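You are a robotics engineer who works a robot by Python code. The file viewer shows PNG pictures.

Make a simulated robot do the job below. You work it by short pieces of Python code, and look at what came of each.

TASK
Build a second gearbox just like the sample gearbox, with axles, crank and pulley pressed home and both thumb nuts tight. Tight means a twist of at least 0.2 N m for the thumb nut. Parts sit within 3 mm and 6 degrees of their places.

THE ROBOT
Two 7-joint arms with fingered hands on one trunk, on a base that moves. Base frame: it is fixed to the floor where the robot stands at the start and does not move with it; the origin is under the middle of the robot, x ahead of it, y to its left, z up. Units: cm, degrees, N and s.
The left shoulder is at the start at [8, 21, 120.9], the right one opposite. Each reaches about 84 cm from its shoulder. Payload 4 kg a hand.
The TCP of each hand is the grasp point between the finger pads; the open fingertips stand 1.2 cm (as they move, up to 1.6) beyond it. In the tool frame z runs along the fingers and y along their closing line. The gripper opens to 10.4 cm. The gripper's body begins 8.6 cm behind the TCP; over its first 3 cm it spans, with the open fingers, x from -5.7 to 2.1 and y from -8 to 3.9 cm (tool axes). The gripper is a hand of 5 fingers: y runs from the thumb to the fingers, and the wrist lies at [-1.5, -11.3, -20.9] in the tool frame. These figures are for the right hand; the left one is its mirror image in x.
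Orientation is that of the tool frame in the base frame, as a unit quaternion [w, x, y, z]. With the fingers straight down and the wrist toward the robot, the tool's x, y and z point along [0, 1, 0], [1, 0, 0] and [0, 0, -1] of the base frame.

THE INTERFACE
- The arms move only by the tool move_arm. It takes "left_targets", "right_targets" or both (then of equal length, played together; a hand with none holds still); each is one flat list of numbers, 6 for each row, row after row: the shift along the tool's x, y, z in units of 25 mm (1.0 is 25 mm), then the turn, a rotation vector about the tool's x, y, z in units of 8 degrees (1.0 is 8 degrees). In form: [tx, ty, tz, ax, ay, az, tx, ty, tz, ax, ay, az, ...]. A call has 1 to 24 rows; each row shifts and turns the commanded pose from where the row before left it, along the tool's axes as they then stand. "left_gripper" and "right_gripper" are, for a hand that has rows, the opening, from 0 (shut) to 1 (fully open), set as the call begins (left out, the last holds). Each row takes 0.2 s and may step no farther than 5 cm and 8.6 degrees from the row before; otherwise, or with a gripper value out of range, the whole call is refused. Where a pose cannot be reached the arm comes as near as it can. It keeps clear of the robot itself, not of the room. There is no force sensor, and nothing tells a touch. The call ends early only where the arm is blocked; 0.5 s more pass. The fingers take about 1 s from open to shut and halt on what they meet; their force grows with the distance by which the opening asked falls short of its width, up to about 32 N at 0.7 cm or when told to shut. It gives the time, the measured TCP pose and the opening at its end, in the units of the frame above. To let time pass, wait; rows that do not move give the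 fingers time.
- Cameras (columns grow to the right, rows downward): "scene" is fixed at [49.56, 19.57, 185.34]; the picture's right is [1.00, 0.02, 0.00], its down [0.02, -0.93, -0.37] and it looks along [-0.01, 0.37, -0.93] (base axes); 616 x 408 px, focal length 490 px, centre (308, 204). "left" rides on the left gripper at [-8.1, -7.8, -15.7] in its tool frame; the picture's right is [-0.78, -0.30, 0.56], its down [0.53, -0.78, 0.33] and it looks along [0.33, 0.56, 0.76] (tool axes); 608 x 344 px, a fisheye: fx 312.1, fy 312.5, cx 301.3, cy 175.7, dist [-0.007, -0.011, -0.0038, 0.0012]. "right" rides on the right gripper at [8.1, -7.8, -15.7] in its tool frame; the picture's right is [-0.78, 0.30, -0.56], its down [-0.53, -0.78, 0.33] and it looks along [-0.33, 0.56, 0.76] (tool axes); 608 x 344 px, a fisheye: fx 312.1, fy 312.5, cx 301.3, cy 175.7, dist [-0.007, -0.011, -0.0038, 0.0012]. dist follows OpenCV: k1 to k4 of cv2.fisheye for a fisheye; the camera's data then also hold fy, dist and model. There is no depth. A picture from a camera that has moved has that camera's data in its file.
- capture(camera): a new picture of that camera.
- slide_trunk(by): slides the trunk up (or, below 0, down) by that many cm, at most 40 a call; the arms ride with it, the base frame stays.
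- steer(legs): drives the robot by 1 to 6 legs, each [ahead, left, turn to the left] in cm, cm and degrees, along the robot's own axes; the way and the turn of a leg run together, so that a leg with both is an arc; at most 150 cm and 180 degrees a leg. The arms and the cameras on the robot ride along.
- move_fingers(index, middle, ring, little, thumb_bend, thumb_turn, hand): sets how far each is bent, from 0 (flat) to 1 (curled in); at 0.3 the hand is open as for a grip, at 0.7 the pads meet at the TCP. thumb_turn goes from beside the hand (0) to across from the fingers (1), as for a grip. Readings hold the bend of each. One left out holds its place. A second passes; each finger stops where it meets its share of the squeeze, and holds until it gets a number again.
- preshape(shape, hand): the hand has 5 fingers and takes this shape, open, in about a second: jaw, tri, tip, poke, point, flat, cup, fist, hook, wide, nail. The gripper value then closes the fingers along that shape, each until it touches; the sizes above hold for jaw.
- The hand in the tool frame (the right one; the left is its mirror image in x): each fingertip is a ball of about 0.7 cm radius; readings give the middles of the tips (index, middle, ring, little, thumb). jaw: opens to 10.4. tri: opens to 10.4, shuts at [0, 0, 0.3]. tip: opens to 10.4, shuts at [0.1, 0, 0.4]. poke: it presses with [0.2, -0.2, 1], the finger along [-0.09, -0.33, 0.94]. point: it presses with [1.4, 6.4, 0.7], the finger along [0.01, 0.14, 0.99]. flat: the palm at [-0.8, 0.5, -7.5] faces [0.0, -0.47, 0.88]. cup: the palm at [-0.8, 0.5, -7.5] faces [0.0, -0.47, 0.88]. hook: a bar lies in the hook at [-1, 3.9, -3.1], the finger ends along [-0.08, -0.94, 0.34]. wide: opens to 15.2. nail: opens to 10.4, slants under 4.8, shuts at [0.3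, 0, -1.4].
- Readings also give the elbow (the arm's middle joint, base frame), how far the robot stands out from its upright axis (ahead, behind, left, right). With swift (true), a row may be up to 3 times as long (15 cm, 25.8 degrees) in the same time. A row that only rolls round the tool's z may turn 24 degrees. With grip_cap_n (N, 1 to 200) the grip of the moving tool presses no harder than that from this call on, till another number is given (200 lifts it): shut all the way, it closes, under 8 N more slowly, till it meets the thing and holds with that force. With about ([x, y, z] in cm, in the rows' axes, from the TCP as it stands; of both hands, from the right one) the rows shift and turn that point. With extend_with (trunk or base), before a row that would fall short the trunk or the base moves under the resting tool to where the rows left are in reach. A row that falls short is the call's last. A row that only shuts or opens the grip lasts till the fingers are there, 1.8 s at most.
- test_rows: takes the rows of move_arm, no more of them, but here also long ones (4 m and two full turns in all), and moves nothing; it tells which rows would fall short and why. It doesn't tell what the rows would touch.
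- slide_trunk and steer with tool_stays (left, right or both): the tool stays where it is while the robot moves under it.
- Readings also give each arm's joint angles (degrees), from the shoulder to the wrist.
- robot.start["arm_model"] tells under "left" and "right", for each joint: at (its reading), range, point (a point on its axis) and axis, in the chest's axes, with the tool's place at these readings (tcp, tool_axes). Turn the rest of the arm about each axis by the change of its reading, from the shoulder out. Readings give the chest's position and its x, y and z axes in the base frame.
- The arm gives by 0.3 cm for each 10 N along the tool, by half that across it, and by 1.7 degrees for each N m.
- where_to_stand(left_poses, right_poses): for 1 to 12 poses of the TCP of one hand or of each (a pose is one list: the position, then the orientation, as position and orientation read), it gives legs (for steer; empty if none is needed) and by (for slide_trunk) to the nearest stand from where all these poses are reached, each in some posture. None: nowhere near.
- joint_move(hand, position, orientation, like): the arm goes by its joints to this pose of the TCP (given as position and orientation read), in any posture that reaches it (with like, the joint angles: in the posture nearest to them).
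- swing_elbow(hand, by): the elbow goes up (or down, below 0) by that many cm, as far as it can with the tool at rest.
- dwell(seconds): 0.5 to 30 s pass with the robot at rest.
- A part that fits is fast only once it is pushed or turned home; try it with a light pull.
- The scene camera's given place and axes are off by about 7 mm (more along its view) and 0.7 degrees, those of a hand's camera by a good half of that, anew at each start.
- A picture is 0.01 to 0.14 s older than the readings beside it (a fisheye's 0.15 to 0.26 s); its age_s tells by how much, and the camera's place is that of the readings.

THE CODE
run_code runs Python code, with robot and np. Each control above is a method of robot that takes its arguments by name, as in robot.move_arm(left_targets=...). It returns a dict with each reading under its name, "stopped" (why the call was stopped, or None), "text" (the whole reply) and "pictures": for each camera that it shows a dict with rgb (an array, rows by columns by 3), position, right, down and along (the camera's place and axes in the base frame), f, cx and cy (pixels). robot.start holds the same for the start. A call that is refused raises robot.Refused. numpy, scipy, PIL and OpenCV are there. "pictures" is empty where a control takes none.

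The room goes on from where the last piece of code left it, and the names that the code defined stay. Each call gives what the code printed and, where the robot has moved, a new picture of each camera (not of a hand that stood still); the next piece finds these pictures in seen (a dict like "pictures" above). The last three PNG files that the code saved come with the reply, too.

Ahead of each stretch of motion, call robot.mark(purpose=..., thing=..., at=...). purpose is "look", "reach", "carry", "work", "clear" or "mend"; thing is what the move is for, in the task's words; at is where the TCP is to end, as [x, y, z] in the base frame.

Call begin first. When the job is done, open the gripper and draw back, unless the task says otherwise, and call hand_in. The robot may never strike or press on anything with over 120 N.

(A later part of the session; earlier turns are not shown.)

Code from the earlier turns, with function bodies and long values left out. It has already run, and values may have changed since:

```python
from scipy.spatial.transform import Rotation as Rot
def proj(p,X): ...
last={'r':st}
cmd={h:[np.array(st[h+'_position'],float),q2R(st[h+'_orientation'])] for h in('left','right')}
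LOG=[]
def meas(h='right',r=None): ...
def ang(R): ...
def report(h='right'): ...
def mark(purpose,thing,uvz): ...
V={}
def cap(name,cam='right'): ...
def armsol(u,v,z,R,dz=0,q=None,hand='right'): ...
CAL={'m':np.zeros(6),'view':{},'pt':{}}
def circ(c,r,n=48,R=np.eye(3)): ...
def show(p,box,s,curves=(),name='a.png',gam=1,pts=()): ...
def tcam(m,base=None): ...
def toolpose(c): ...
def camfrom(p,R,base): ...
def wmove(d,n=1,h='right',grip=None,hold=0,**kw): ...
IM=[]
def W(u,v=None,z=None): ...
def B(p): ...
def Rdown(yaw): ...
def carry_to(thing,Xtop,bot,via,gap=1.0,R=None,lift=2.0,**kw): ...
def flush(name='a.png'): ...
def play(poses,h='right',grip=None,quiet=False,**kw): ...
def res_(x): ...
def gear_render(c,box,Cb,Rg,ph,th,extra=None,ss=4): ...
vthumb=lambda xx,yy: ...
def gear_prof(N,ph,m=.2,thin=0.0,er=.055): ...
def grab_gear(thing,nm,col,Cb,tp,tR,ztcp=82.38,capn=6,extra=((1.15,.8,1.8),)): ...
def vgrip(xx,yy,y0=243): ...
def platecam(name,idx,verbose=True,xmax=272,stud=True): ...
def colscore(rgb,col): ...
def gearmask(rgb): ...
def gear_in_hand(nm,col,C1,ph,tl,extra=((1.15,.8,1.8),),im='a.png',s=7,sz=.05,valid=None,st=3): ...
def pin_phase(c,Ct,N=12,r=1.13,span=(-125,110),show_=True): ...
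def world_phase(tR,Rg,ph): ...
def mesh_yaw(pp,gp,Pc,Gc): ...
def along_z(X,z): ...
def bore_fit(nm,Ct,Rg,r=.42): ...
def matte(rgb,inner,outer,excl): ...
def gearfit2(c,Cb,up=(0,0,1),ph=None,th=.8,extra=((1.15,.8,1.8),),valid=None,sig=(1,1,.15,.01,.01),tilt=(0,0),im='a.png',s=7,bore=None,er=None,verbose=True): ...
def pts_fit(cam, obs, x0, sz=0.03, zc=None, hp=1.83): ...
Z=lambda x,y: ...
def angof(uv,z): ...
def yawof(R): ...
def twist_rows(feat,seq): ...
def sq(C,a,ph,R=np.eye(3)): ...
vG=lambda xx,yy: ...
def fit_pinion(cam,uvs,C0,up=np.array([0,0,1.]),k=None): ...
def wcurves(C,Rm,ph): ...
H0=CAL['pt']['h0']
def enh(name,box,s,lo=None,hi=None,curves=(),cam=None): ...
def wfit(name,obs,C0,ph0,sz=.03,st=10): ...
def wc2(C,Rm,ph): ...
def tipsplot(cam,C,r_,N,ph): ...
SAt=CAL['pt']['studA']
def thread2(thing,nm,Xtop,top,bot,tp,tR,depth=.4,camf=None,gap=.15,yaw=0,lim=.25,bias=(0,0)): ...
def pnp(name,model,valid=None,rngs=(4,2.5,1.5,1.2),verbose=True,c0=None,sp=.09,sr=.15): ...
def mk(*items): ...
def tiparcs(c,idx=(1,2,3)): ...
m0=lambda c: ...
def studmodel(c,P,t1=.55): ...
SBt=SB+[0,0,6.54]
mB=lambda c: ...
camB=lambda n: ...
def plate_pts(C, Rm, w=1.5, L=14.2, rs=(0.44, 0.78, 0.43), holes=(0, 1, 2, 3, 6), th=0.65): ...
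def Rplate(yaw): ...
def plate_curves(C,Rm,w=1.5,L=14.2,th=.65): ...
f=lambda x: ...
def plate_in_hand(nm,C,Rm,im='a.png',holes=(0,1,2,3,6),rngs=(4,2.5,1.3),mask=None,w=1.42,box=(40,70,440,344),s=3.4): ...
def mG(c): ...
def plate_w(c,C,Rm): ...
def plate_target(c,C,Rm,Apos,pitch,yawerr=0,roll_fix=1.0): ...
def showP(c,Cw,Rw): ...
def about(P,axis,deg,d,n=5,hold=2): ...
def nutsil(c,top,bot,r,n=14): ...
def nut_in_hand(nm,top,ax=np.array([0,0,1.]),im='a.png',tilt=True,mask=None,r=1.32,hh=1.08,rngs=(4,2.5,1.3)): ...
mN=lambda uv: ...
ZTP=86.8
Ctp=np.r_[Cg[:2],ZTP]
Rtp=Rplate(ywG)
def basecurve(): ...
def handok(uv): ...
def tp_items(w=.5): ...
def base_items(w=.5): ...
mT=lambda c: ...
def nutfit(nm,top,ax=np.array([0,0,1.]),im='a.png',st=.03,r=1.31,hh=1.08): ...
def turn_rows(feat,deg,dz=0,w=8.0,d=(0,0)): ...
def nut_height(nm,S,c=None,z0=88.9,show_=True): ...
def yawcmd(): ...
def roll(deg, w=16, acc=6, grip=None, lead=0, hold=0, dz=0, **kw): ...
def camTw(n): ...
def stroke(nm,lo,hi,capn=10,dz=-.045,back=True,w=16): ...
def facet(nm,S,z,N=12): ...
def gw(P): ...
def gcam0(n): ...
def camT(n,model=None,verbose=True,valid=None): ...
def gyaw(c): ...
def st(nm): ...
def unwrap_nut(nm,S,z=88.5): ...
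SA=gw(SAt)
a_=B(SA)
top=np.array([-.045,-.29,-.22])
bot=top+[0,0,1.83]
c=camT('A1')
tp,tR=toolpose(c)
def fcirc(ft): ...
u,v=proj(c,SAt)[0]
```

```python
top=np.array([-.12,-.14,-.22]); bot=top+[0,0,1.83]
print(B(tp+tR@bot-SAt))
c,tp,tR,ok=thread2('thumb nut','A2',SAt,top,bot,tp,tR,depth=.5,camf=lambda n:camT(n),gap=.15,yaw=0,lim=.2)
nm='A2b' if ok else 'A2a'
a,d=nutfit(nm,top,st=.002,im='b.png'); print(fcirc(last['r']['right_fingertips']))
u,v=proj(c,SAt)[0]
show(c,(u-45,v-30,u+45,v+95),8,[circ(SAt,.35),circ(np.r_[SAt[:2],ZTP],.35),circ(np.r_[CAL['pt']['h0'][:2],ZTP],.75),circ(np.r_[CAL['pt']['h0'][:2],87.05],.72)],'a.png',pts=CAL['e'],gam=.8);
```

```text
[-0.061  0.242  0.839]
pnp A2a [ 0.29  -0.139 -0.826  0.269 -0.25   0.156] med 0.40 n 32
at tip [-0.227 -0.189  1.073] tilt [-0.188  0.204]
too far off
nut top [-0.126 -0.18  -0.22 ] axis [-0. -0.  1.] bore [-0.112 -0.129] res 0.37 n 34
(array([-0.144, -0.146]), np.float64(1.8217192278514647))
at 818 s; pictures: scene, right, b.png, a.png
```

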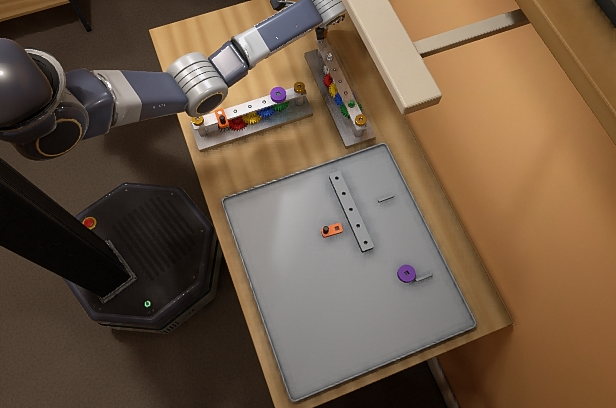

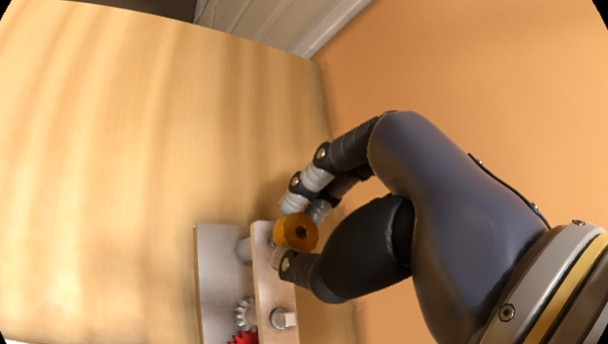

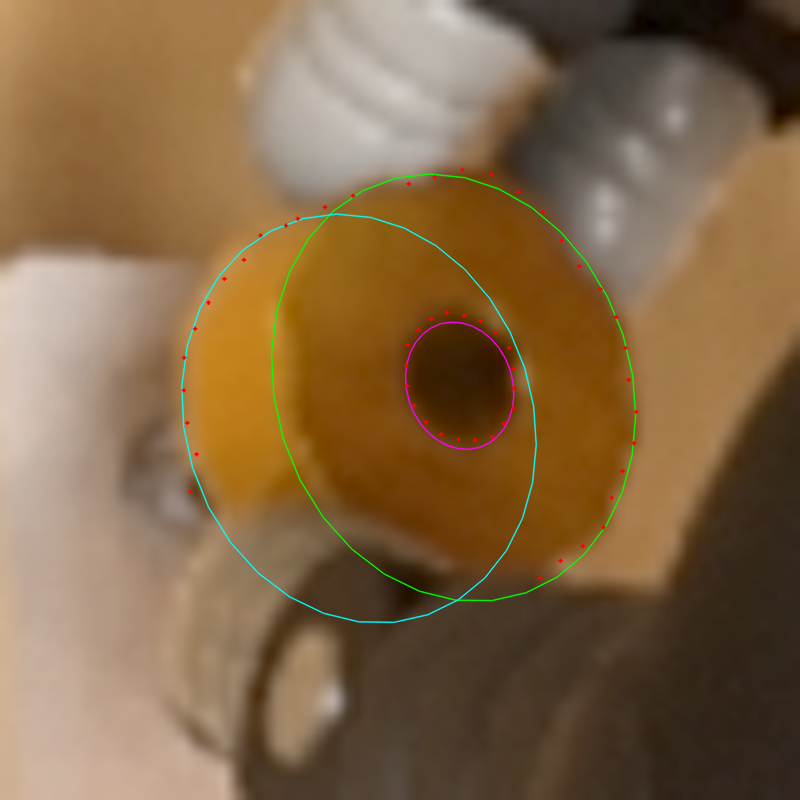

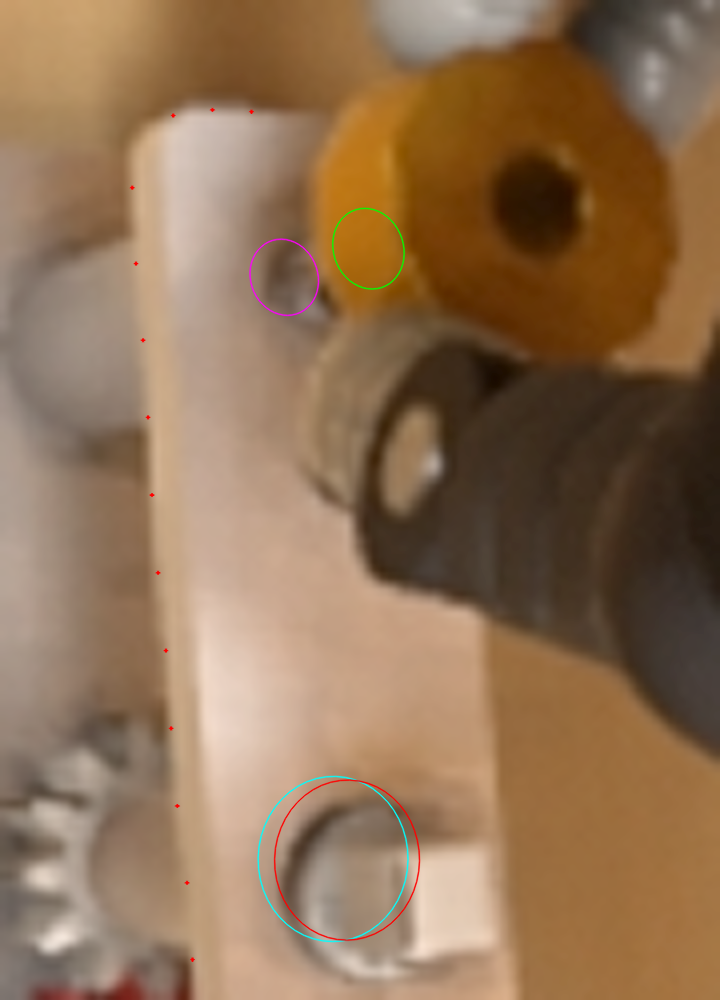

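```python
report()
```

```text
t=818.3 right uvz [86.566 75.1   90.3  ] err [ 0.015 -0.221  0.343] rot err [ 0.254  0.027 -0.302] gap 1.7 stopped None
at 818 s; pictures: none, as the robot has not moved
```

```python
def okA(uv): return handok(uv)|((uv[:,1]>296)&(uv[:,0]<305))
def mA(c):
    P=lambda x,y,z=0:Ctp+Rtp@np.array([x,y,z])
    it=tp_items()+base_items()
    return mk(*it)
DA={'d':np.zeros(3)}
def camA(n,verbose=True,sh=True,rngs=(2.2,1.5,1.2)):
    c0=gcam0(n); t_,R_=toolpose(c0); c0=camfrom(t_+DA['d'],R_,V[n])
    c=pnp(n,mA,valid=okA,c0=c0,rngs=rngs,verbose=verbose,sp=.1,sr=.25)
    return c
def showA(c,name='a.png',s=8,extra=[]):
    u,v=proj(c,SAt)[0]; P=lambda x,y,z=0:Ctp+Rtp@np.array([x,y,z])
    rect=np.array([P(x,y) for x,y in [(14,-1.4),(14,1.4)]+[(x,1.4) for x in np.linspace(14,-14,30)]+[(x,-1.4) for x in np.linspace(-14,14,30)]])
    return show(c,(u-90,v-40,u+50,v+95),s,[circ(SAt,.35),circ(np.r_[SAt[:2],ZTP],.35),circ(np.r_[H0[:2],ZTP],.78),circ(np.r_[H0[:2],87.05],.72),rect]+extra,name,pts=CAL['e'],gam=.8)
DA['d']=toolpose(CAL['C']['A1'])[0]-toolpose(gcam0('A1'))[0]; print(B(DA['d']))
for n in ('A1','A2a'):
    c=camA(n); tp,tR=toolpose(c); print(n,B(tp+tR@bot-SAt),B(tR[:,2]),B(tp-toolpose(gcam0(n))[0])); IM.append(showA(c,None,6))
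flush()
```

```text
[-0.177  0.079 -0.082]
pnp A1 [ 0.008  0.007 -0.036  0.107 -0.069  0.067] med 0.22 n 36
A1 [-0.089  0.256  0.862] [ 0.003  0.005 -1.   ] [-0.211  0.097 -0.059]
pnp A2a [ 0.042 -0.016 -0.018  0.148  0.022 -0.019] med 0.17 n 35
A2a [-0.056  0.016  0.243] [ 0.002  0.001 -1.   ] [-0.148  0.132 -0.025]
at 818 s; pictures: a.png
```

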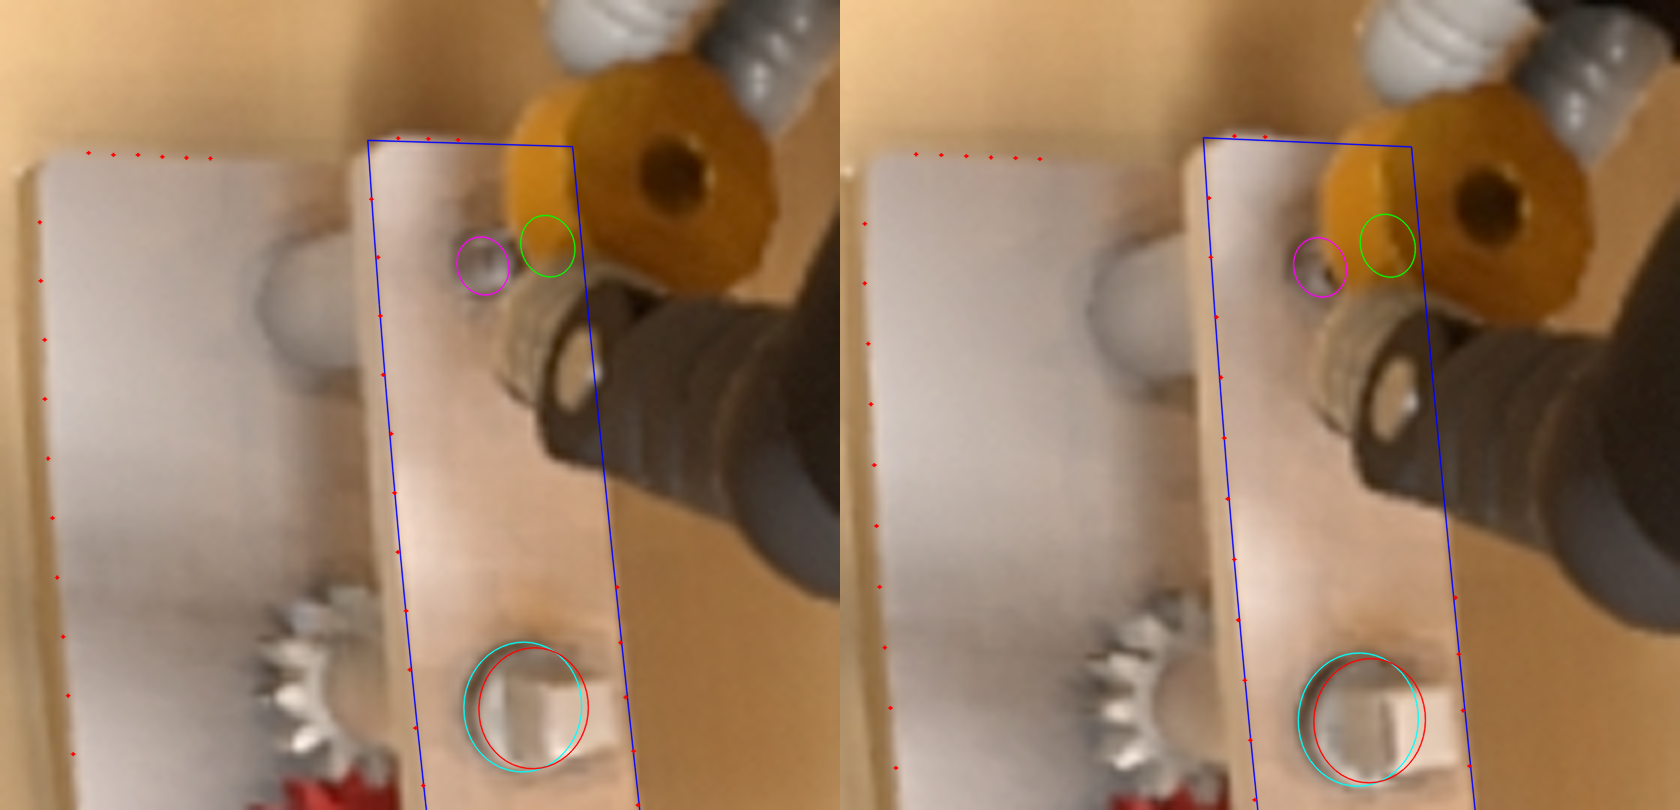

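```python
p0,R0=cmd['right']; dd=W(.05,-.01,0); dz=.8
mark('carry','thumb nut',B(p0+dd-[0,0,dz]))
r=play([(p0+dd*a-[0,0,dz*b],R0) for a,b in ((.7,0.05),(1,.25),(1,.6),(1,.9),(1,1),(1,1),(1,1))]); print(r['right_fingertips'],fcirc(r['right_fingertips']))
cap('A3'); c=camA('A3'); tp,tR=toolpose(c); print(B(tp+tR@bot-SAt)); a,d=nutfit('A3',top,st=.002,im='b.png'); showA(c,'a.png',6);
```

```text
t=819.8 right uvz [86.595 75.25  89.52 ] err [-0.007 -0.061  0.363] rot err [ 0.254  0.027 -0.302] gap 1.71 stopped None
[[0.91, 1.34, 0.42], [-0.81, 1.55, 0.39], [-2.5, -0.56, -6.61], [-3.75, -0.64, -7.05], [0.02, -1.96, 0.32]] (array([-0.144, -0.146]), np.float64(1.8217192278514647))
pnp A3 [ 0.04   0.017 -0.001  0.044  0.041 -0.063] med 0.16 n 34
[ 0.039  0.075 -0.561]
nut top [-0.126 -0.204 -0.22 ] axis [-0. -0.  1.] bore [-0.131 -0.16 ] res 0.37 n 34
at 820 s; pictures: scene, right, b.png, a.png
```

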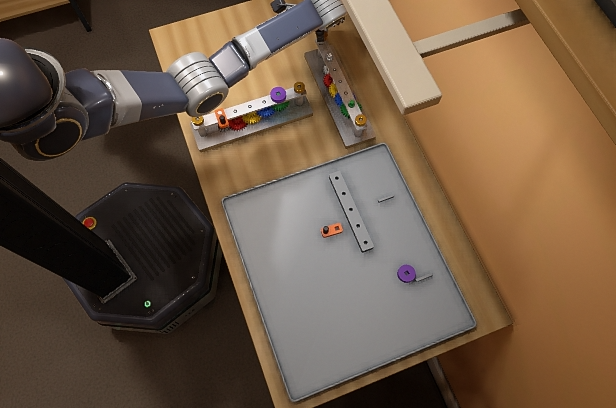

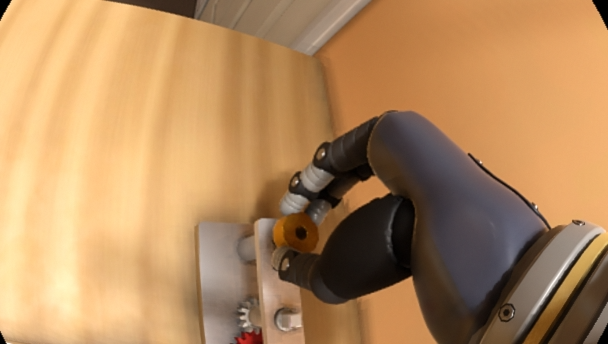

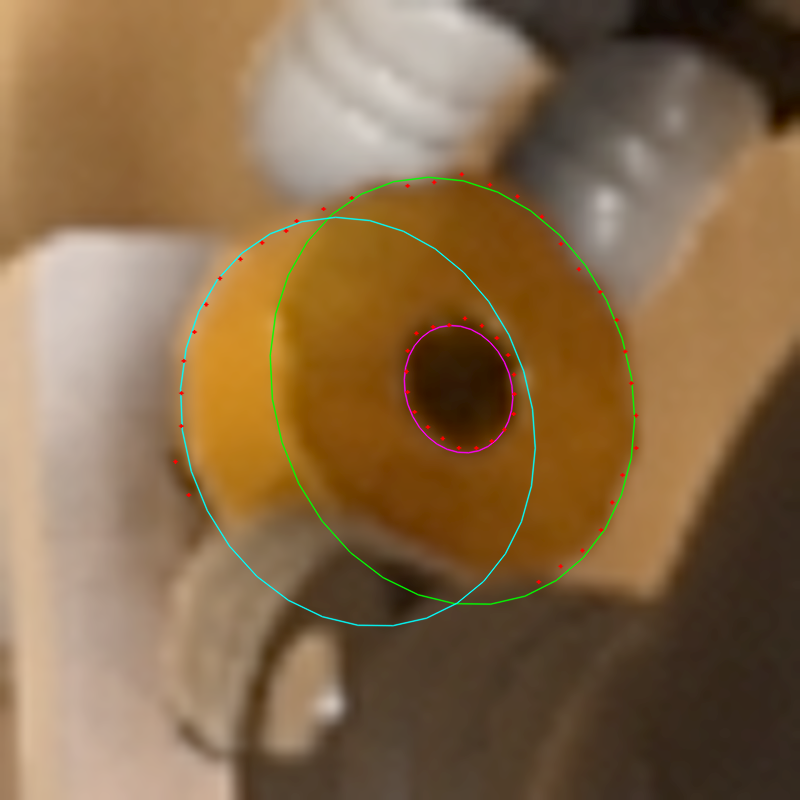

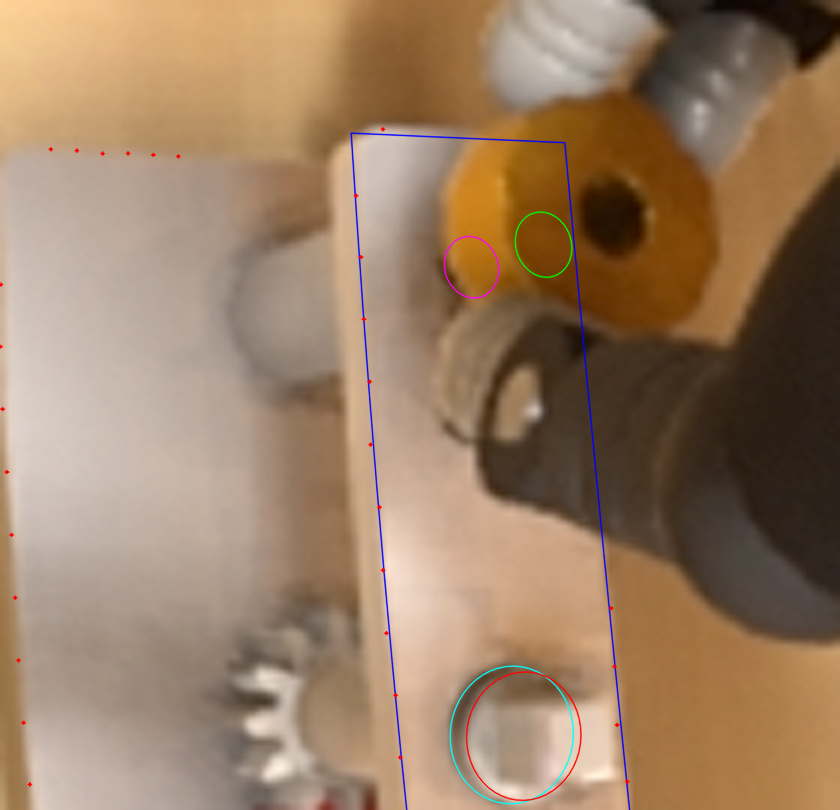

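```python
p0,R0=cmd['right']; dd=W(-.02,-.05,0); dz=.66
mark('carry','thumb nut',B(p0+dd-[0,0,dz]))
r=play([(p0+dd*a-[0,0,dz*b],R0) for a,b in ((.7,0.25),(1,.6),(1,.9),(1,1))]); print(r['right_fingertips'][0],r['right_fingertips'][4])
mark('work','thumb nut',B(cmd['right'][0]))
ps=turn_rows(top,-84,dz=-.03); r=play(ps+[ps[-1]]*2); print(yawcmd(),r['right_fingertips'],fcirc(r['right_fingertips']))
cap('A4'); c=camA('A4',rngs=(4,2.5,1.5,1.2)); tp,tR=toolpose(c); print(B(tp+tR@top-SAt)); a,d=nutfit('A4',top,st=.002,im='b.png'); show(c,(0,0,608,344),2,[circ(SAt,.35),circ(np.r_[H0[:2],ZTP],.78)],'a.png',pts=CAL['e']);
```

```text
t=820.8 right uvz [86.802 75.016 88.87 ] err [ 0.221 -0.245  0.373] rot err [ 0.614 -0.014 -0.073] gap 1.75 stopped None
[0.91, 1.34, 0.42] [0.02, -1.96, 0.32]
t=823.9 right uvz [86.949 74.978 88.86 ] err [ 0.154 -0.163  0.393] rot err [ 0.274 -0.456 -0.325] gap 1.77 stopped None
-22.000736639538403 [[0.91, 1.34, 0.42], [-0.81, 1.55, 0.39], [-2.5, -0.56, -6.61], [-3.75, -0.64, -7.05], [0.02, -1.96, 0.32]] (array([-0.144, -0.146]), np.float64(1.8217192278514647))
pnp A4 [ 0.068  0.055 -0.056 -0.147 -0.038  0.025] med 0.22 n 21
[-0.063 -0.065  0.746]
nut top [-0.085 -0.079 -0.22 ] axis [-0. -0.  1.] bore [-0.075 -0.121] res 0.47 n 34
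at 824 s; pictures: scene, right, b.png, a.png
```

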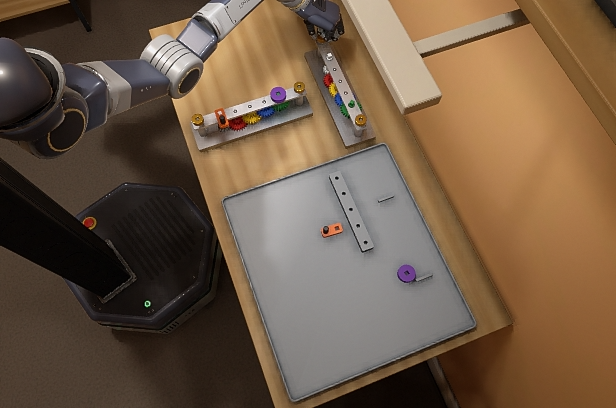

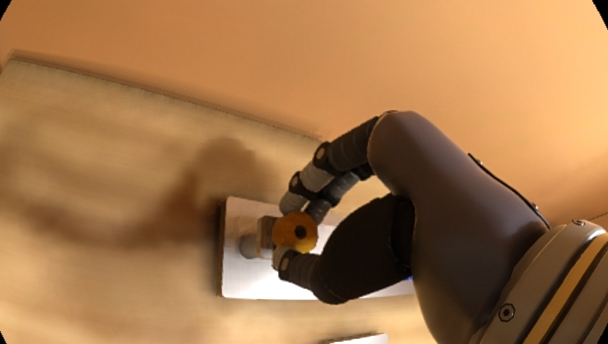

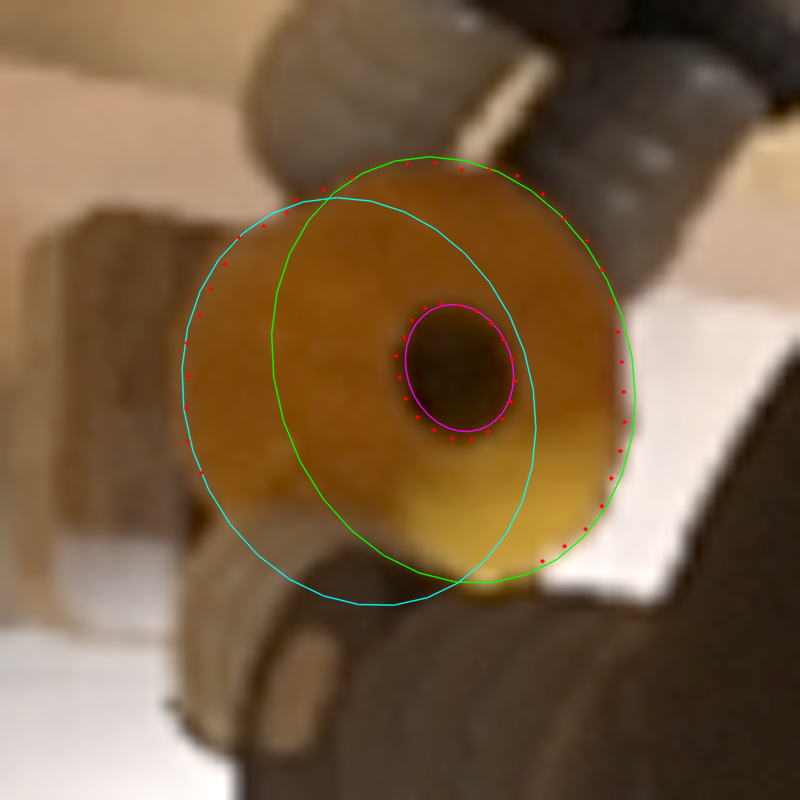

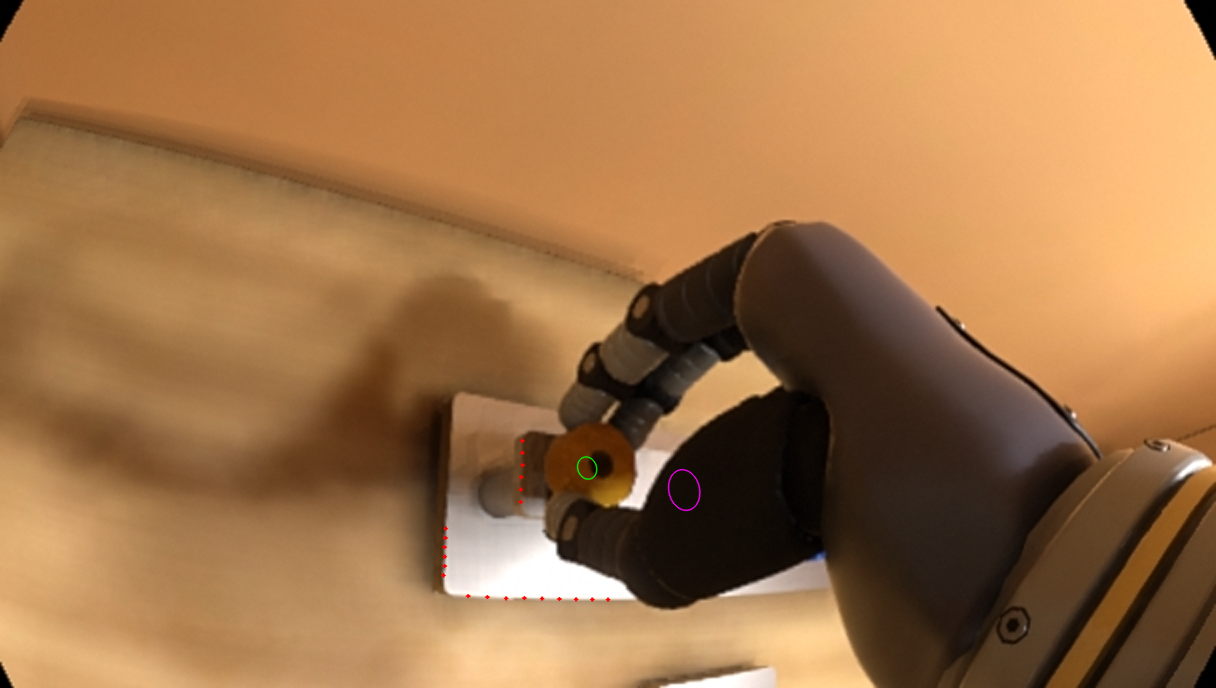

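```python
def roll(deg,w=16,acc=6,grip=None,lead=0,hold=0,dz=0,d=(0,0),**kw):
    # deg>0: clockwise seen from above (tightening); d: bench-frame shift made in the lead row
    n=1
    while True:
        v=np.array([min(w,acc*(i+.7),acc*(n-i-.3)) for i in range(n)])
        if v.sum()>=abs(deg): break
        n+=1
    p,R=cmd['right']; sh=R.T@W(d[0],d[1],dz) if lead else np.zeros(3); assert np.linalg.norm(sh)<.6
    v=v*deg/v.sum(); rows=[[*(sh/2.5/lead),0,0,0]]*lead if lead else []
    rows+=[[0,0,0,0,0,float(a/8)] for a in v]+[[0]*6]*hold
    assert -80<yawcmd()-deg<80 and len(rows)<=24
    a={'right_targets':[float(x) for x in np.ravel(rows)]}
    if grip is not None: a['right_gripper']=float(grip)
    r=robot.move_arm(**a,**kw); last['r']=r; LOG.append(('right',None,r['text']))
    cmd['right']=[p+R@sh,R@Rot.from_euler('z',deg,degrees=True).as_matrix()]
    if r['stopped']: print('STOPPED',r['text']); raise RuntimeError('stopped')
    return r
mark('reach','thumb nut',B(cmd['right'][0]))
wmove((0,0,0),1,grip=.33,quiet=True)
dd=B(cmd['right'][1]@np.array([-.08,-.10,0]))
r=roll(-84,w=19,acc=7,lead=1,d=dd[:2],dz=-.06,hold=2); report()
cap('A5'); c=camA('A5',rngs=(3,2,1.5,1.2)); tp,tR=toolpose(c); print(B(tp-SAt),tR.T@(np.r_[SAt[:2],89.05]-tp)); nut_height('A5',SAt,c,89.05)
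```

```text
t=827.6 right uvz [86.811 74.85  88.71 ] err [ 0.139 -0.254  0.303] rot err [-0.09  -0.043 -0.188] gap 3.37 stopped None
pnp A5 [ 0.026 -0.032 -0.015  0.091 -0.03  -0.068] med 0.14 n 27
[ 0.08  -0.096  0.32 ] [ 0.117  0.047 -0.395]
A5 nut top z 89.075 [-0.     0.     0.414] res 0.08
at 828 s; pictures: scene, right, a.png
```

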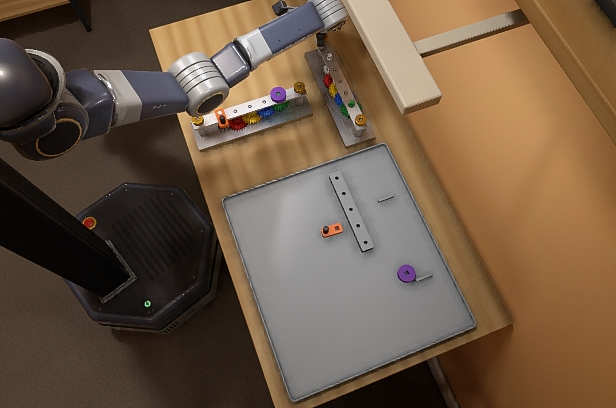

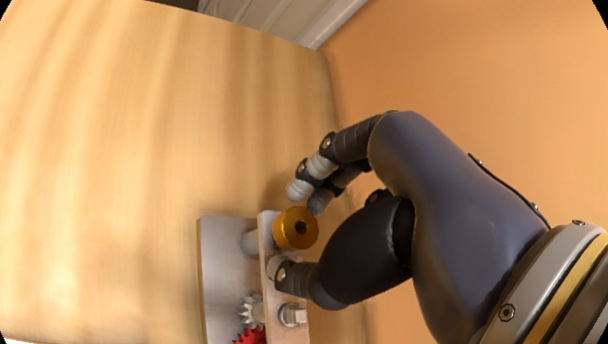

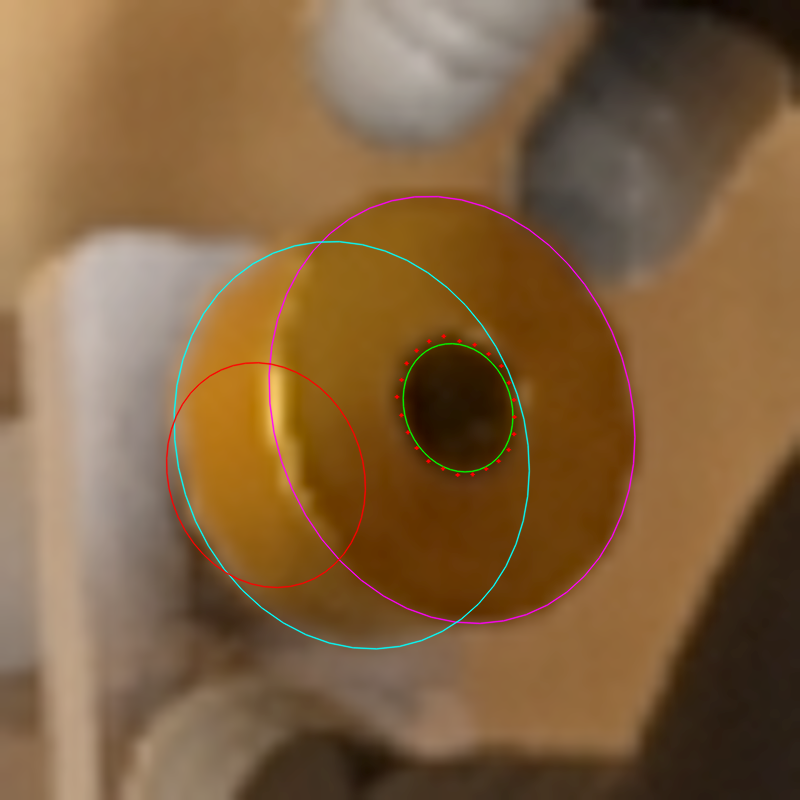

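```python
HA=[89.075]
def strokeA(nm,lo=-22,hi=62,capn=10,dz=-.03,d=(0,0),back=True,w=16):
    mark('work','thumb nut',B(cmd['right'][0]))
    r=roll(yawcmd()-lo,w=w,grip=0,lead=1,grip_cap_n=capn); g=r['right_finger_gap']; ft=r['right_fingertips']; e=B(meas()[0]-cmd['right'][0]); re=B(ang(meas()[1]@cmd['right'][1].T)); cap(nm+'e')
    fc,fr=fcirc(ft)
    print('t=%.1f gap %.2f'%(r['time_s'],g),'err',e,'rot',re,'fc',fc,'%.2f'%fr,ft[0],ft[4])
    mark('reach','thumb nut',B(cmd['right'][0])+[0,0,dz])
    r=wmove((0,0,0),1,grip=.33,quiet=True)
    r=roll(lo-hi,w=19,acc=7,lead=1,dz=dz,d=d,hold=2); cap(nm)
    c=camA(nm,verbose=False,rngs=(3,2,1.5,1.2)); tp,tR=toolpose(c); h=nut_height(nm,SAt,c,HA[-1]-.03); HA.append(h)
    print('   tcp-S',B(tp-SAt),'nut in tool',tR.T@(np.r_[SAt[:2],h]-tp),'drift',B(tp-toolpose(gcam0(nm))[0]))
    return g,fc,h
for i,(dz,d) in enumerate([(0.03,(-.05,.08)),(0,(0,0)),(0,(0,0))]):
    g,fc,h=strokeA('A6_%d'%i,dz=dz,d=d)
    if g<1.4: break
```

```text
t=830.6 gap 2.00 err [ 0.156 -0.078  0.223] rot [ 0.201  0.01  -0.324] fc [0.116 0.099] 1.79 [0.95, 1.68, 0.39] [-0.06, -1.68, 0.33]
A6_0 nut top z 88.971 [-0.     0.001  0.402] res 0.19
   tcp-S [0.002 0.025 0.181] nut in tool [-0.009 -0.024 -0.454] drift [-0.166  0.115 -0.039]
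t=837.3 gap 1.83 err [ 0.167 -0.12   0.073] rot [-0.116 -0.124 -0.485] fc [-0.15   0.135] 1.82 [1.01, 1.54, 0.34] [0.0, -1.68, 0.27]
A6_1 nut top z 88.969 [-0.     0.     0.414] res 0.14
   tcp-S [-0.007 -0.038  0.229] nut in tool [ 0.015  0.036 -0.405] drift [-0.177  0.109 -0.051]
t=843.8 gap 1.98 err [ 0.071 -0.146  0.323] rot [ 0.124 -0.396 -0.323] fc [0.02  0.022] 1.84 [0.8, 1.69, 0.39] [0.04, -1.82, 0.27]
A6_2 nut top z 88.957 [ 0.    -0.     0.405] res 0.09
   tcp-S [0.028 0.049 0.28 ] nut in tool [ 0.004 -0.058 -0.341] drift [-0.099  0.058 -0.054]
at 848 s; pictures: scene, a.png
```

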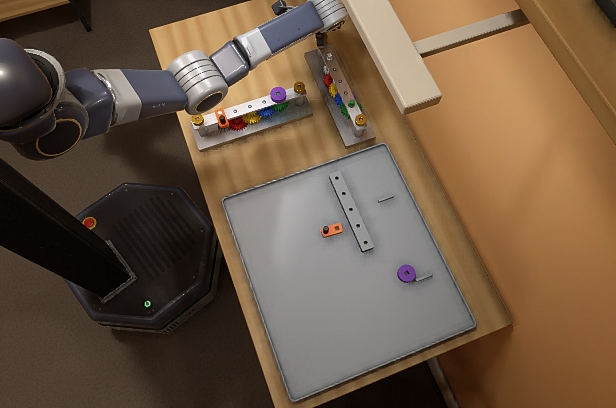

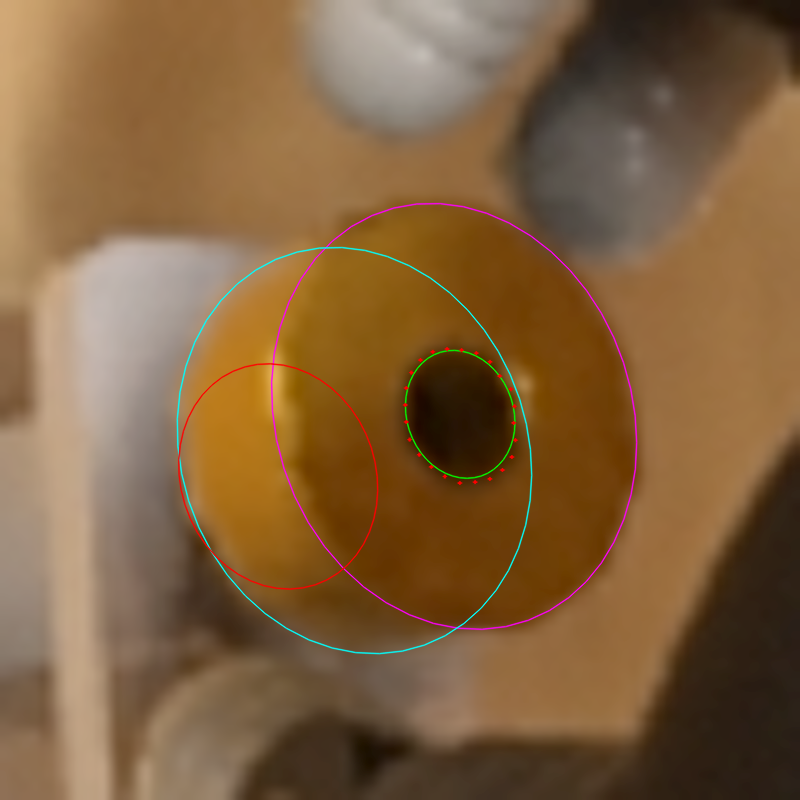

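```python
for i in range(3,8):
    g,fc,h=strokeA('A6_%d'%i,dz=-.025)
    if g<1.4 or abs(fc[0])>.35 or h<88.68: break
print(np.round(HA,3))
```

```text
t=850.1 gap 1.84 err [ 0.197 -0.208  0.223] rot [ 0.319 -0.562 -0.324] fc [-0.114 -0.026] 1.80 [0.86, 1.49, 0.41] [0.05, -1.82, 0.27]
A6_3 nut top z 88.896 [-0.     0.     0.405] res 0.20
   tcp-S [0.018 0.137 0.271] nut in tool [-0.045 -0.129 -0.29 ] drift [-0.174  0.209 -0.013]
t=856.8 gap 1.60 err [ 0.281 -0.134  0.178] rot [-0.026 -0.335 -0.161] fc [-0.136 -0.04 ] 1.77 [0.84, 1.44, 0.35] [0.15, -1.79, 0.28]
A6_4 nut top z 88.883 [ 0.    -0.     0.406] res 0.16
   tcp-S [-0.014  0.072  0.158] nut in tool [-0.042 -0.059 -0.39 ] drift [-0.256  0.229 -0.062]
t=863.2 gap 1.90 err [ 0.227 -0.08   0.173] rot [ 0.501 -0.111 -0.244] fc [-0.151  0.036] 1.78 [0.86, 1.5, 0.39] [0.06, -1.73, 0.31]
A6_5 nut top z 88.857 [-0.     0.     0.397] res 0.16
   tcp-S [0.036 0.056 0.162] nut in tool [ 0.009 -0.069 -0.358] drift [-0.158 -0.019 -0.067]
t=869.5 gap 1.87 err [ 0.208 -0.072  0.218] rot [ 0.23  -0.351 -0.324] fc [-0.178  0.055] 1.86 [0.98, 1.51, 0.33] [-0.05, -1.8, 0.32]
A6_6 nut top z 88.829 [ 0.    -0.     0.404] res 0.08
   tcp-S [0.016 0.03  0.157] nut in tool [ 0.003 -0.036 -0.337] drift [-0.238  0.143 -0.094]
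t=876.1 gap 1.83 err [ 0.249 -0.239  0.203] rot [ 0.14  -0.14  -0.243] fc [0.003 0.036] 1.83 [0.91, 1.62, 0.35] [0.02, -1.79, 0.23]
A6_7 nut top z 88.821 [-0.     0.     0.391] res 0.31
   tcp-S [0.067 0.059 0.132] nut in tool [ 0.034 -0.085 -0.354] drift [-0.202  0.015 -0.092]
[89.075 88.971 88.969 88.957 88.896 88.883 88.857 88.829 88.821]
at 880 s; pictures: scene, a.png
```

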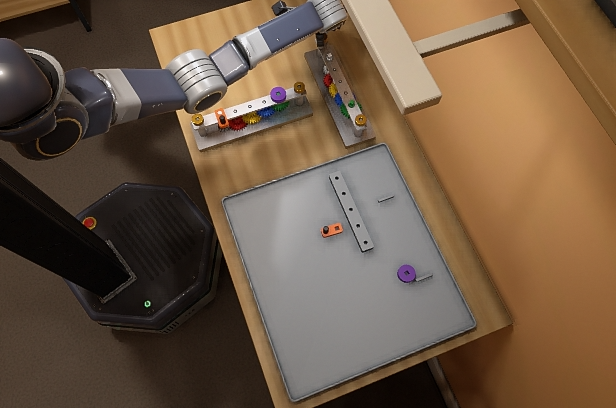

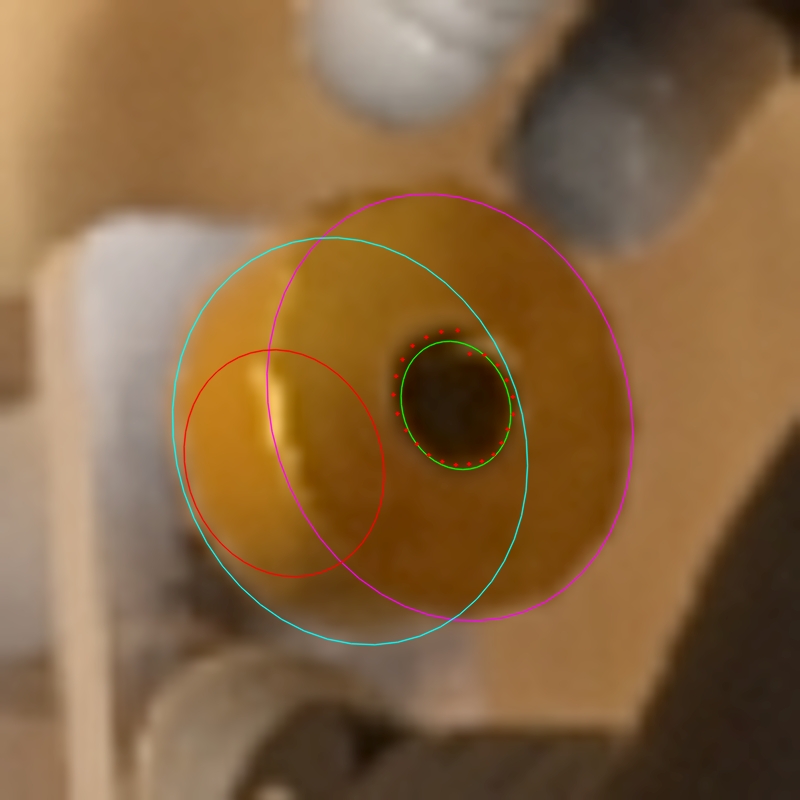

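```python
for k in ['Q8_8e','Q8_9e','Q8_10e','F0','F1','F2','F3','F4','F5']:
    if k in V: ft=V[k]['tips']; print(k,ft[0],ft[1],ft[4],fcirc(ft))
for i in range(8,13):
    g,fc,h=strokeA('A6_%d'%i,dz=-.025)
    if g<1.4 or abs(fc[0])>.35 or h<88.64: break
print(np.round(HA,3))
```

```text
Q8_8e [0.92, 1.52, 0.41] [-0.87, 1.61, 0.42] [-0.04, -1.77, 0.14] (array([-0.053,  0.019]), np.float64(1.7888244866858314))
Q8_9e [0.92, 1.42, 0.38] [-0.88, 1.58, 0.37] [0.0, -1.69, 0.15] (array([-0.11 ,  0.034]), np.float64(1.7272445819404925))
Q8_10e [0.85, 0.16, 0.16] [-0.97, 1.4, 0.45] [0.75, -0.44, -0.05] (array([-0.535,  0.083]), np.float64(1.3873618496551152))
F0 [0.87, 1.55, 0.3] [-0.88, 1.38, 0.28] [-0.09, -1.78, 0.31] (array([ 0.142, -0.043]), np.float64(1.7519973883127251))
F1 [0.79, 1.41, 0.31] [-0.81, 1.4, 0.48] [-0.29, -1.8, 0.25] (array([-0.001, -0.111]), np.float64(1.713911719941618))
F2 [0.81, 1.22, 0.28] [-0.88, 1.52, 0.38] [0.53, -1.68, 0.24] (array([-0.302, -0.136]), np.float64(1.7539652829395054))
F3 [0.93, 2.47, 0.39] [-0.93, 2.55, 0.35] [0.04, -2.76, 0.27] (array([-0.11 , -0.044]), np.float64(2.720354919728665))
F4 [0.96, 1.28, 0.42] [-0.91, 1.47, 0.39] [-0.04, -1.82, 0.3] (array([-0.123, -0.082]), np.float64(1.7400562496681549))
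F5 [1.55, 1.09, 0.33] [-0.57, 1.23, 0.34] [0.06, -1.71, 0.16] (array([ 0.407, -0.098]), np.float64(1.6487489778669637))
t=882.8 gap 1.79 err [ 0.191 -0.302  0.168] rot [ 0.036 -0.184  0.001] fc [ 0.023 -0.019] 1.78 [0.92, 1.52, 0.32] [-0.02, -1.8, 0.3]
A6_8 nut top z 88.762 [-0.     0.     0.403] res 0.11
   tcp-S [0.077 0.023 0.175] nut in tool [ 0.06  -0.056 -0.251] drift [-0.186  0.126 -0.047]
t=889.4 gap 1.76 err [ 0.206 -0.104  0.253] rot [ 0.079 -0.29  -0.323] fc [-0.067  0.011] 1.80 [0.88, 1.54, 0.4] [0.09, -1.78, 0.27]
A6_9 nut top z 88.784 [-0.     0.     0.409] res 0.14
   tcp-S [ 0.032 -0.01   0.153] nut in tool [ 0.033 -0.007 -0.295] drift [-0.194  0.075 -0.108]
t=896.1 gap 1.82 err [ 0.229 -0.048  0.258] rot [ 0.23  -0.351 -0.162] fc [-0.243  0.037] 1.75 [0.86, 1.39, 0.36] [0.01, -1.69, 0.33]
A6_10 nut top z 88.699 [-0.     0.001  0.412] res 0.19
   tcp-S [0.097 0.102 0.   ] nut in tool [ 0.042 -0.137 -0.362] drift [-0.18   0.055 -0.056]
t=902.8 gap 1.83 err [ 0.206 -0.211  0.153] rot [ 0.08  -0.29   0.001] fc [-0.084 -0.024] 1.79 [0.88, 1.48, 0.42] [-0.06, -1.81, 0.29]
A6_11 nut top z 88.683 [-0.001  0.001  0.39 ] res 0.40
   tcp-S [-0.028  0.     0.066] nut in tool [-0.024  0.011 -0.281] drift [-0.131  0.041 -0.047]
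t=909.6 gap 1.84 err [ 0.203 -0.113  0.178] rot [ 0.141 -0.14  -0.162] fc [0.075 0.001] 1.82 [0.93, 1.61, 0.39] [0.15, -1.82, 0.23]
A6_12 nut top z 88.683 [-0.     0.     0.414] res 0.10
   tcp-S [0.071 0.026 0.182] nut in tool [ 0.052 -0.056 -0.165] drift [-0.154  0.135 -0.041]
[89.075 88.971 88.969 88.957 88.896 88.883 88.857 88.829 88.821 88.762 88.784 88.699 88.683 88.683]
at 913 s; pictures: scene, a.png
```

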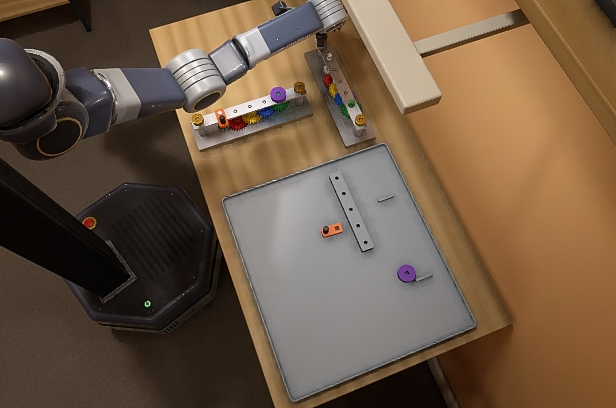

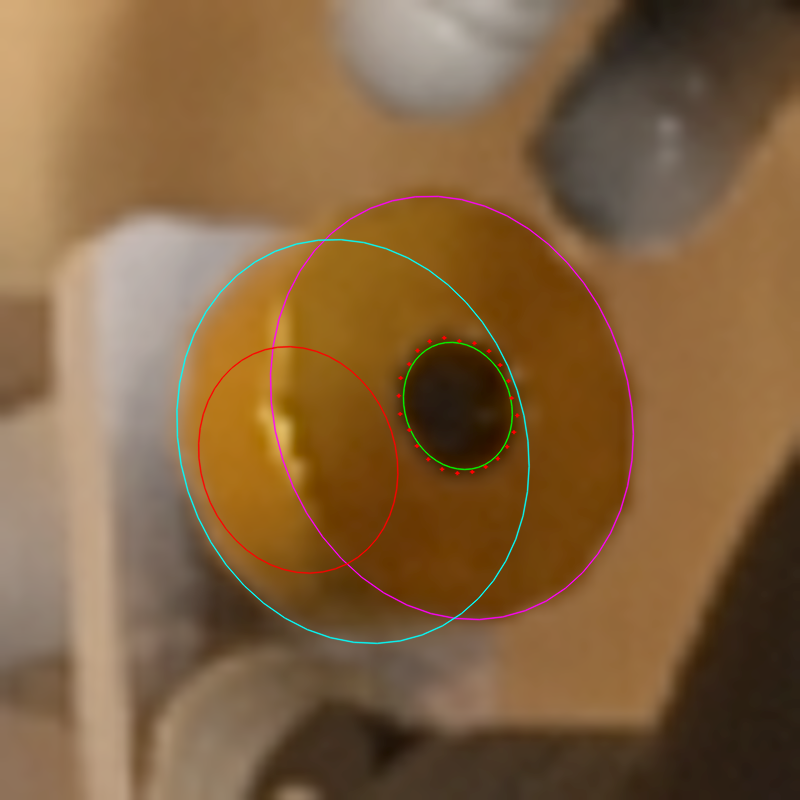

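```python
for i in range(13,15):
    g,fc,h=strokeA('A6_%d'%i,dz=-.035)
    if g<1.4 or abs(fc[0])>.35 or h<88.58: break
print(np.round(HA,3),np.polyfit(np.arange(len(HA)),HA,1))
```

```text
t=916.5 gap 1.91 err [ 0.115 -0.25   0.323] rot [ 0.396 -0.156 -0.243] fc [-0.107  0.081] 1.83 [0.89, 1.62, 0.33] [-0.01, -1.75, 0.32]
A6_13 nut top z 88.653 [ 0.    -0.     0.417] res 0.13
   tcp-S [0.043 0.026 0.058] nut in tool [ 0.028 -0.043 -0.259] drift [-0.071  0.125 -0.031]
t=922.8 gap 2.07 err [ 0.134 -0.204  0.318] rot [ 0.186 -0.245  0.   ] fc [-0.086  0.051] 1.83 [0.88, 1.6, 0.42] [0.04, -1.77, 0.26]
A6_14 nut top z 88.589 [-0.     0.     0.406] res 0.10
   tcp-S [-0.047  0.036  0.029] nut in tool [-0.057 -0.012 -0.225] drift [-0.191  0.108 -0.067]
[89.075 88.971 88.969 88.957 88.896 88.883 88.857 88.829 88.821 88.762 88.784 88.699 88.683 88.683 88.653 88.589] [-0.028 89.031]
at 927 s; pictures: scene, a.png
```

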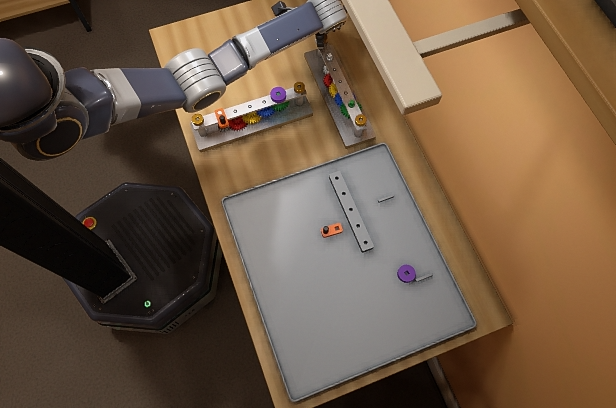

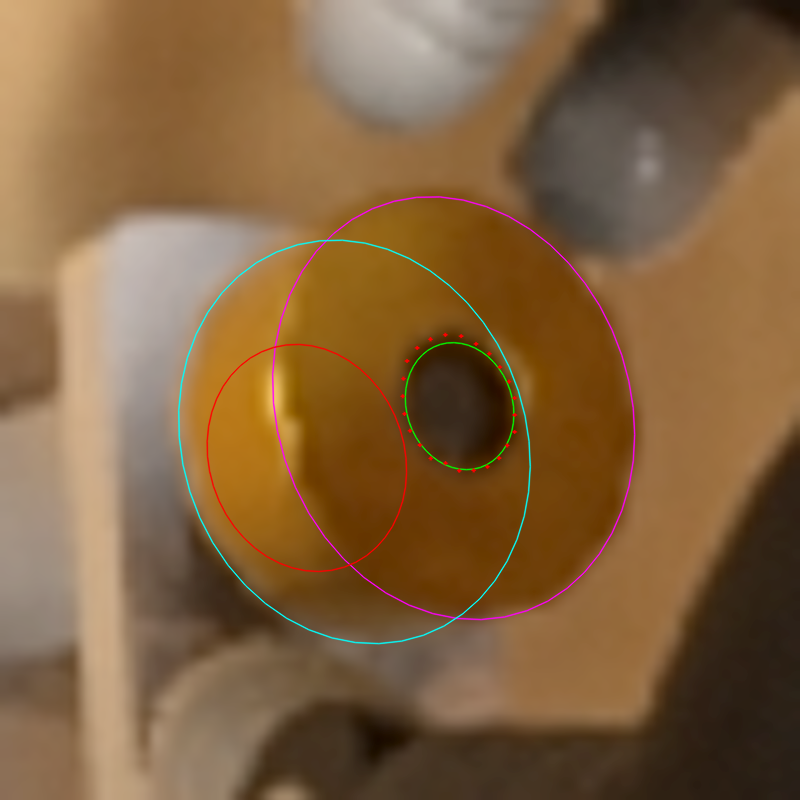

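```python
def stepstroke(nm,capn=10,step=28,n=3):
    mark('work','thumb nut',B(cmd['right'][0])); out=False
    for j in range(n):
        r=roll(step,w=14,acc=8,grip=0,lead=1 if j==0 else 0,grip_cap_n=capn)
        ft=r['right_fingertips']; fc,fr=fcirc(ft); e=B(meas()[0]-cmd['right'][0]); re=B(ang(meas()[1]@cmd['right'][1].T)); cap(nm+'_%d'%j)
        print('t=%.1f yaw %.0f gap %.2f'%(r['time_s'],yawcmd(),r['right_finger_gap']),'err',e,'rot',re,'fc',fc,'%.2f'%fr,ft[0],ft[1],ft[4])
        if abs(ft[4][0])>.3 or abs(fc[0])>.3 or fr<1.68 or abs(ft[0][0]-.9)>.3: return True
    return False
def backA(nm,hi=62,dz=-.03,d=(0,0)):
    mark('reach','thumb nut',B(cmd['right'][0])+[0,0,dz])
    r=wmove((0,0,0),1,grip=.33,quiet=True)
    r=roll(yawcmd()-hi,w=19,acc=7,lead=1,dz=dz,d=d,hold=2); cap(nm)
    c=camA(nm,verbose=False,rngs=(3,2,1.5,1.2)); tp,tR=toolpose(c); h=nut_height(nm,SAt,c,HA[-1]-.02); HA.append(h)
    print('   tcp-S',B(tp-SAt),'nut in tool',tR.T@(np.r_[SAt[:2],h]-tp),'drift',B(tp-toolpose(gcam0(nm))[0]))
for k in range(2):
    seated=stepstroke('A7_%d'%k)
    if seated: print('dragged'); break
    backA('A7_%db'%k,dz=-.035)
```

```text
t=928.4 yaw 34 gap 1.91 err [ 0.158 -0.17   0.303] rot [ 0.235  0.105 -0.189] fc [-0.105  0.028] 1.81 [0.86, 1.56, 0.43] [-0.91, 1.65, 0.35] [0.0, -1.78, 0.37]
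t=929.7 yaw 6 gap 1.93 err [ 0.171 -0.111  0.313] rot [ 0.421 -0.028 -0.262] fc [-0.074 -0.008] 1.83 [0.91, 1.53, 0.37] [-0.92, 1.61, 0.45] [0.05, -1.83, 0.23]
t=931.0 yaw -22 gap 1.94 err [ 0.232 -0.093  0.303] rot [ 0.14  -0.14  -0.324] fc [-0.181  0.063] 1.83 [0.91, 1.53, 0.37] [-0.81, 1.78, 0.43] [-0.04, -1.76, 0.29]
A7_0b nut top z 88.604 [-0.     0.     0.418] res 0.21
   tcp-S [0.007 0.034 0.006] nut in tool [-0.008 -0.034 -0.262] drift [-0.16   0.108 -0.069]
t=936.6 yaw 34 gap 1.90 err [0.184 0.002 0.308] rot [0.486 0.05  0.062] fc [-0.343 -0.021] 1.83 [0.95, 1.28, 0.39] [-0.92, 1.72, 0.37] [-0.04, -1.83, 0.34]
dragged
at 937 s; pictures: scene, right, a.png
```

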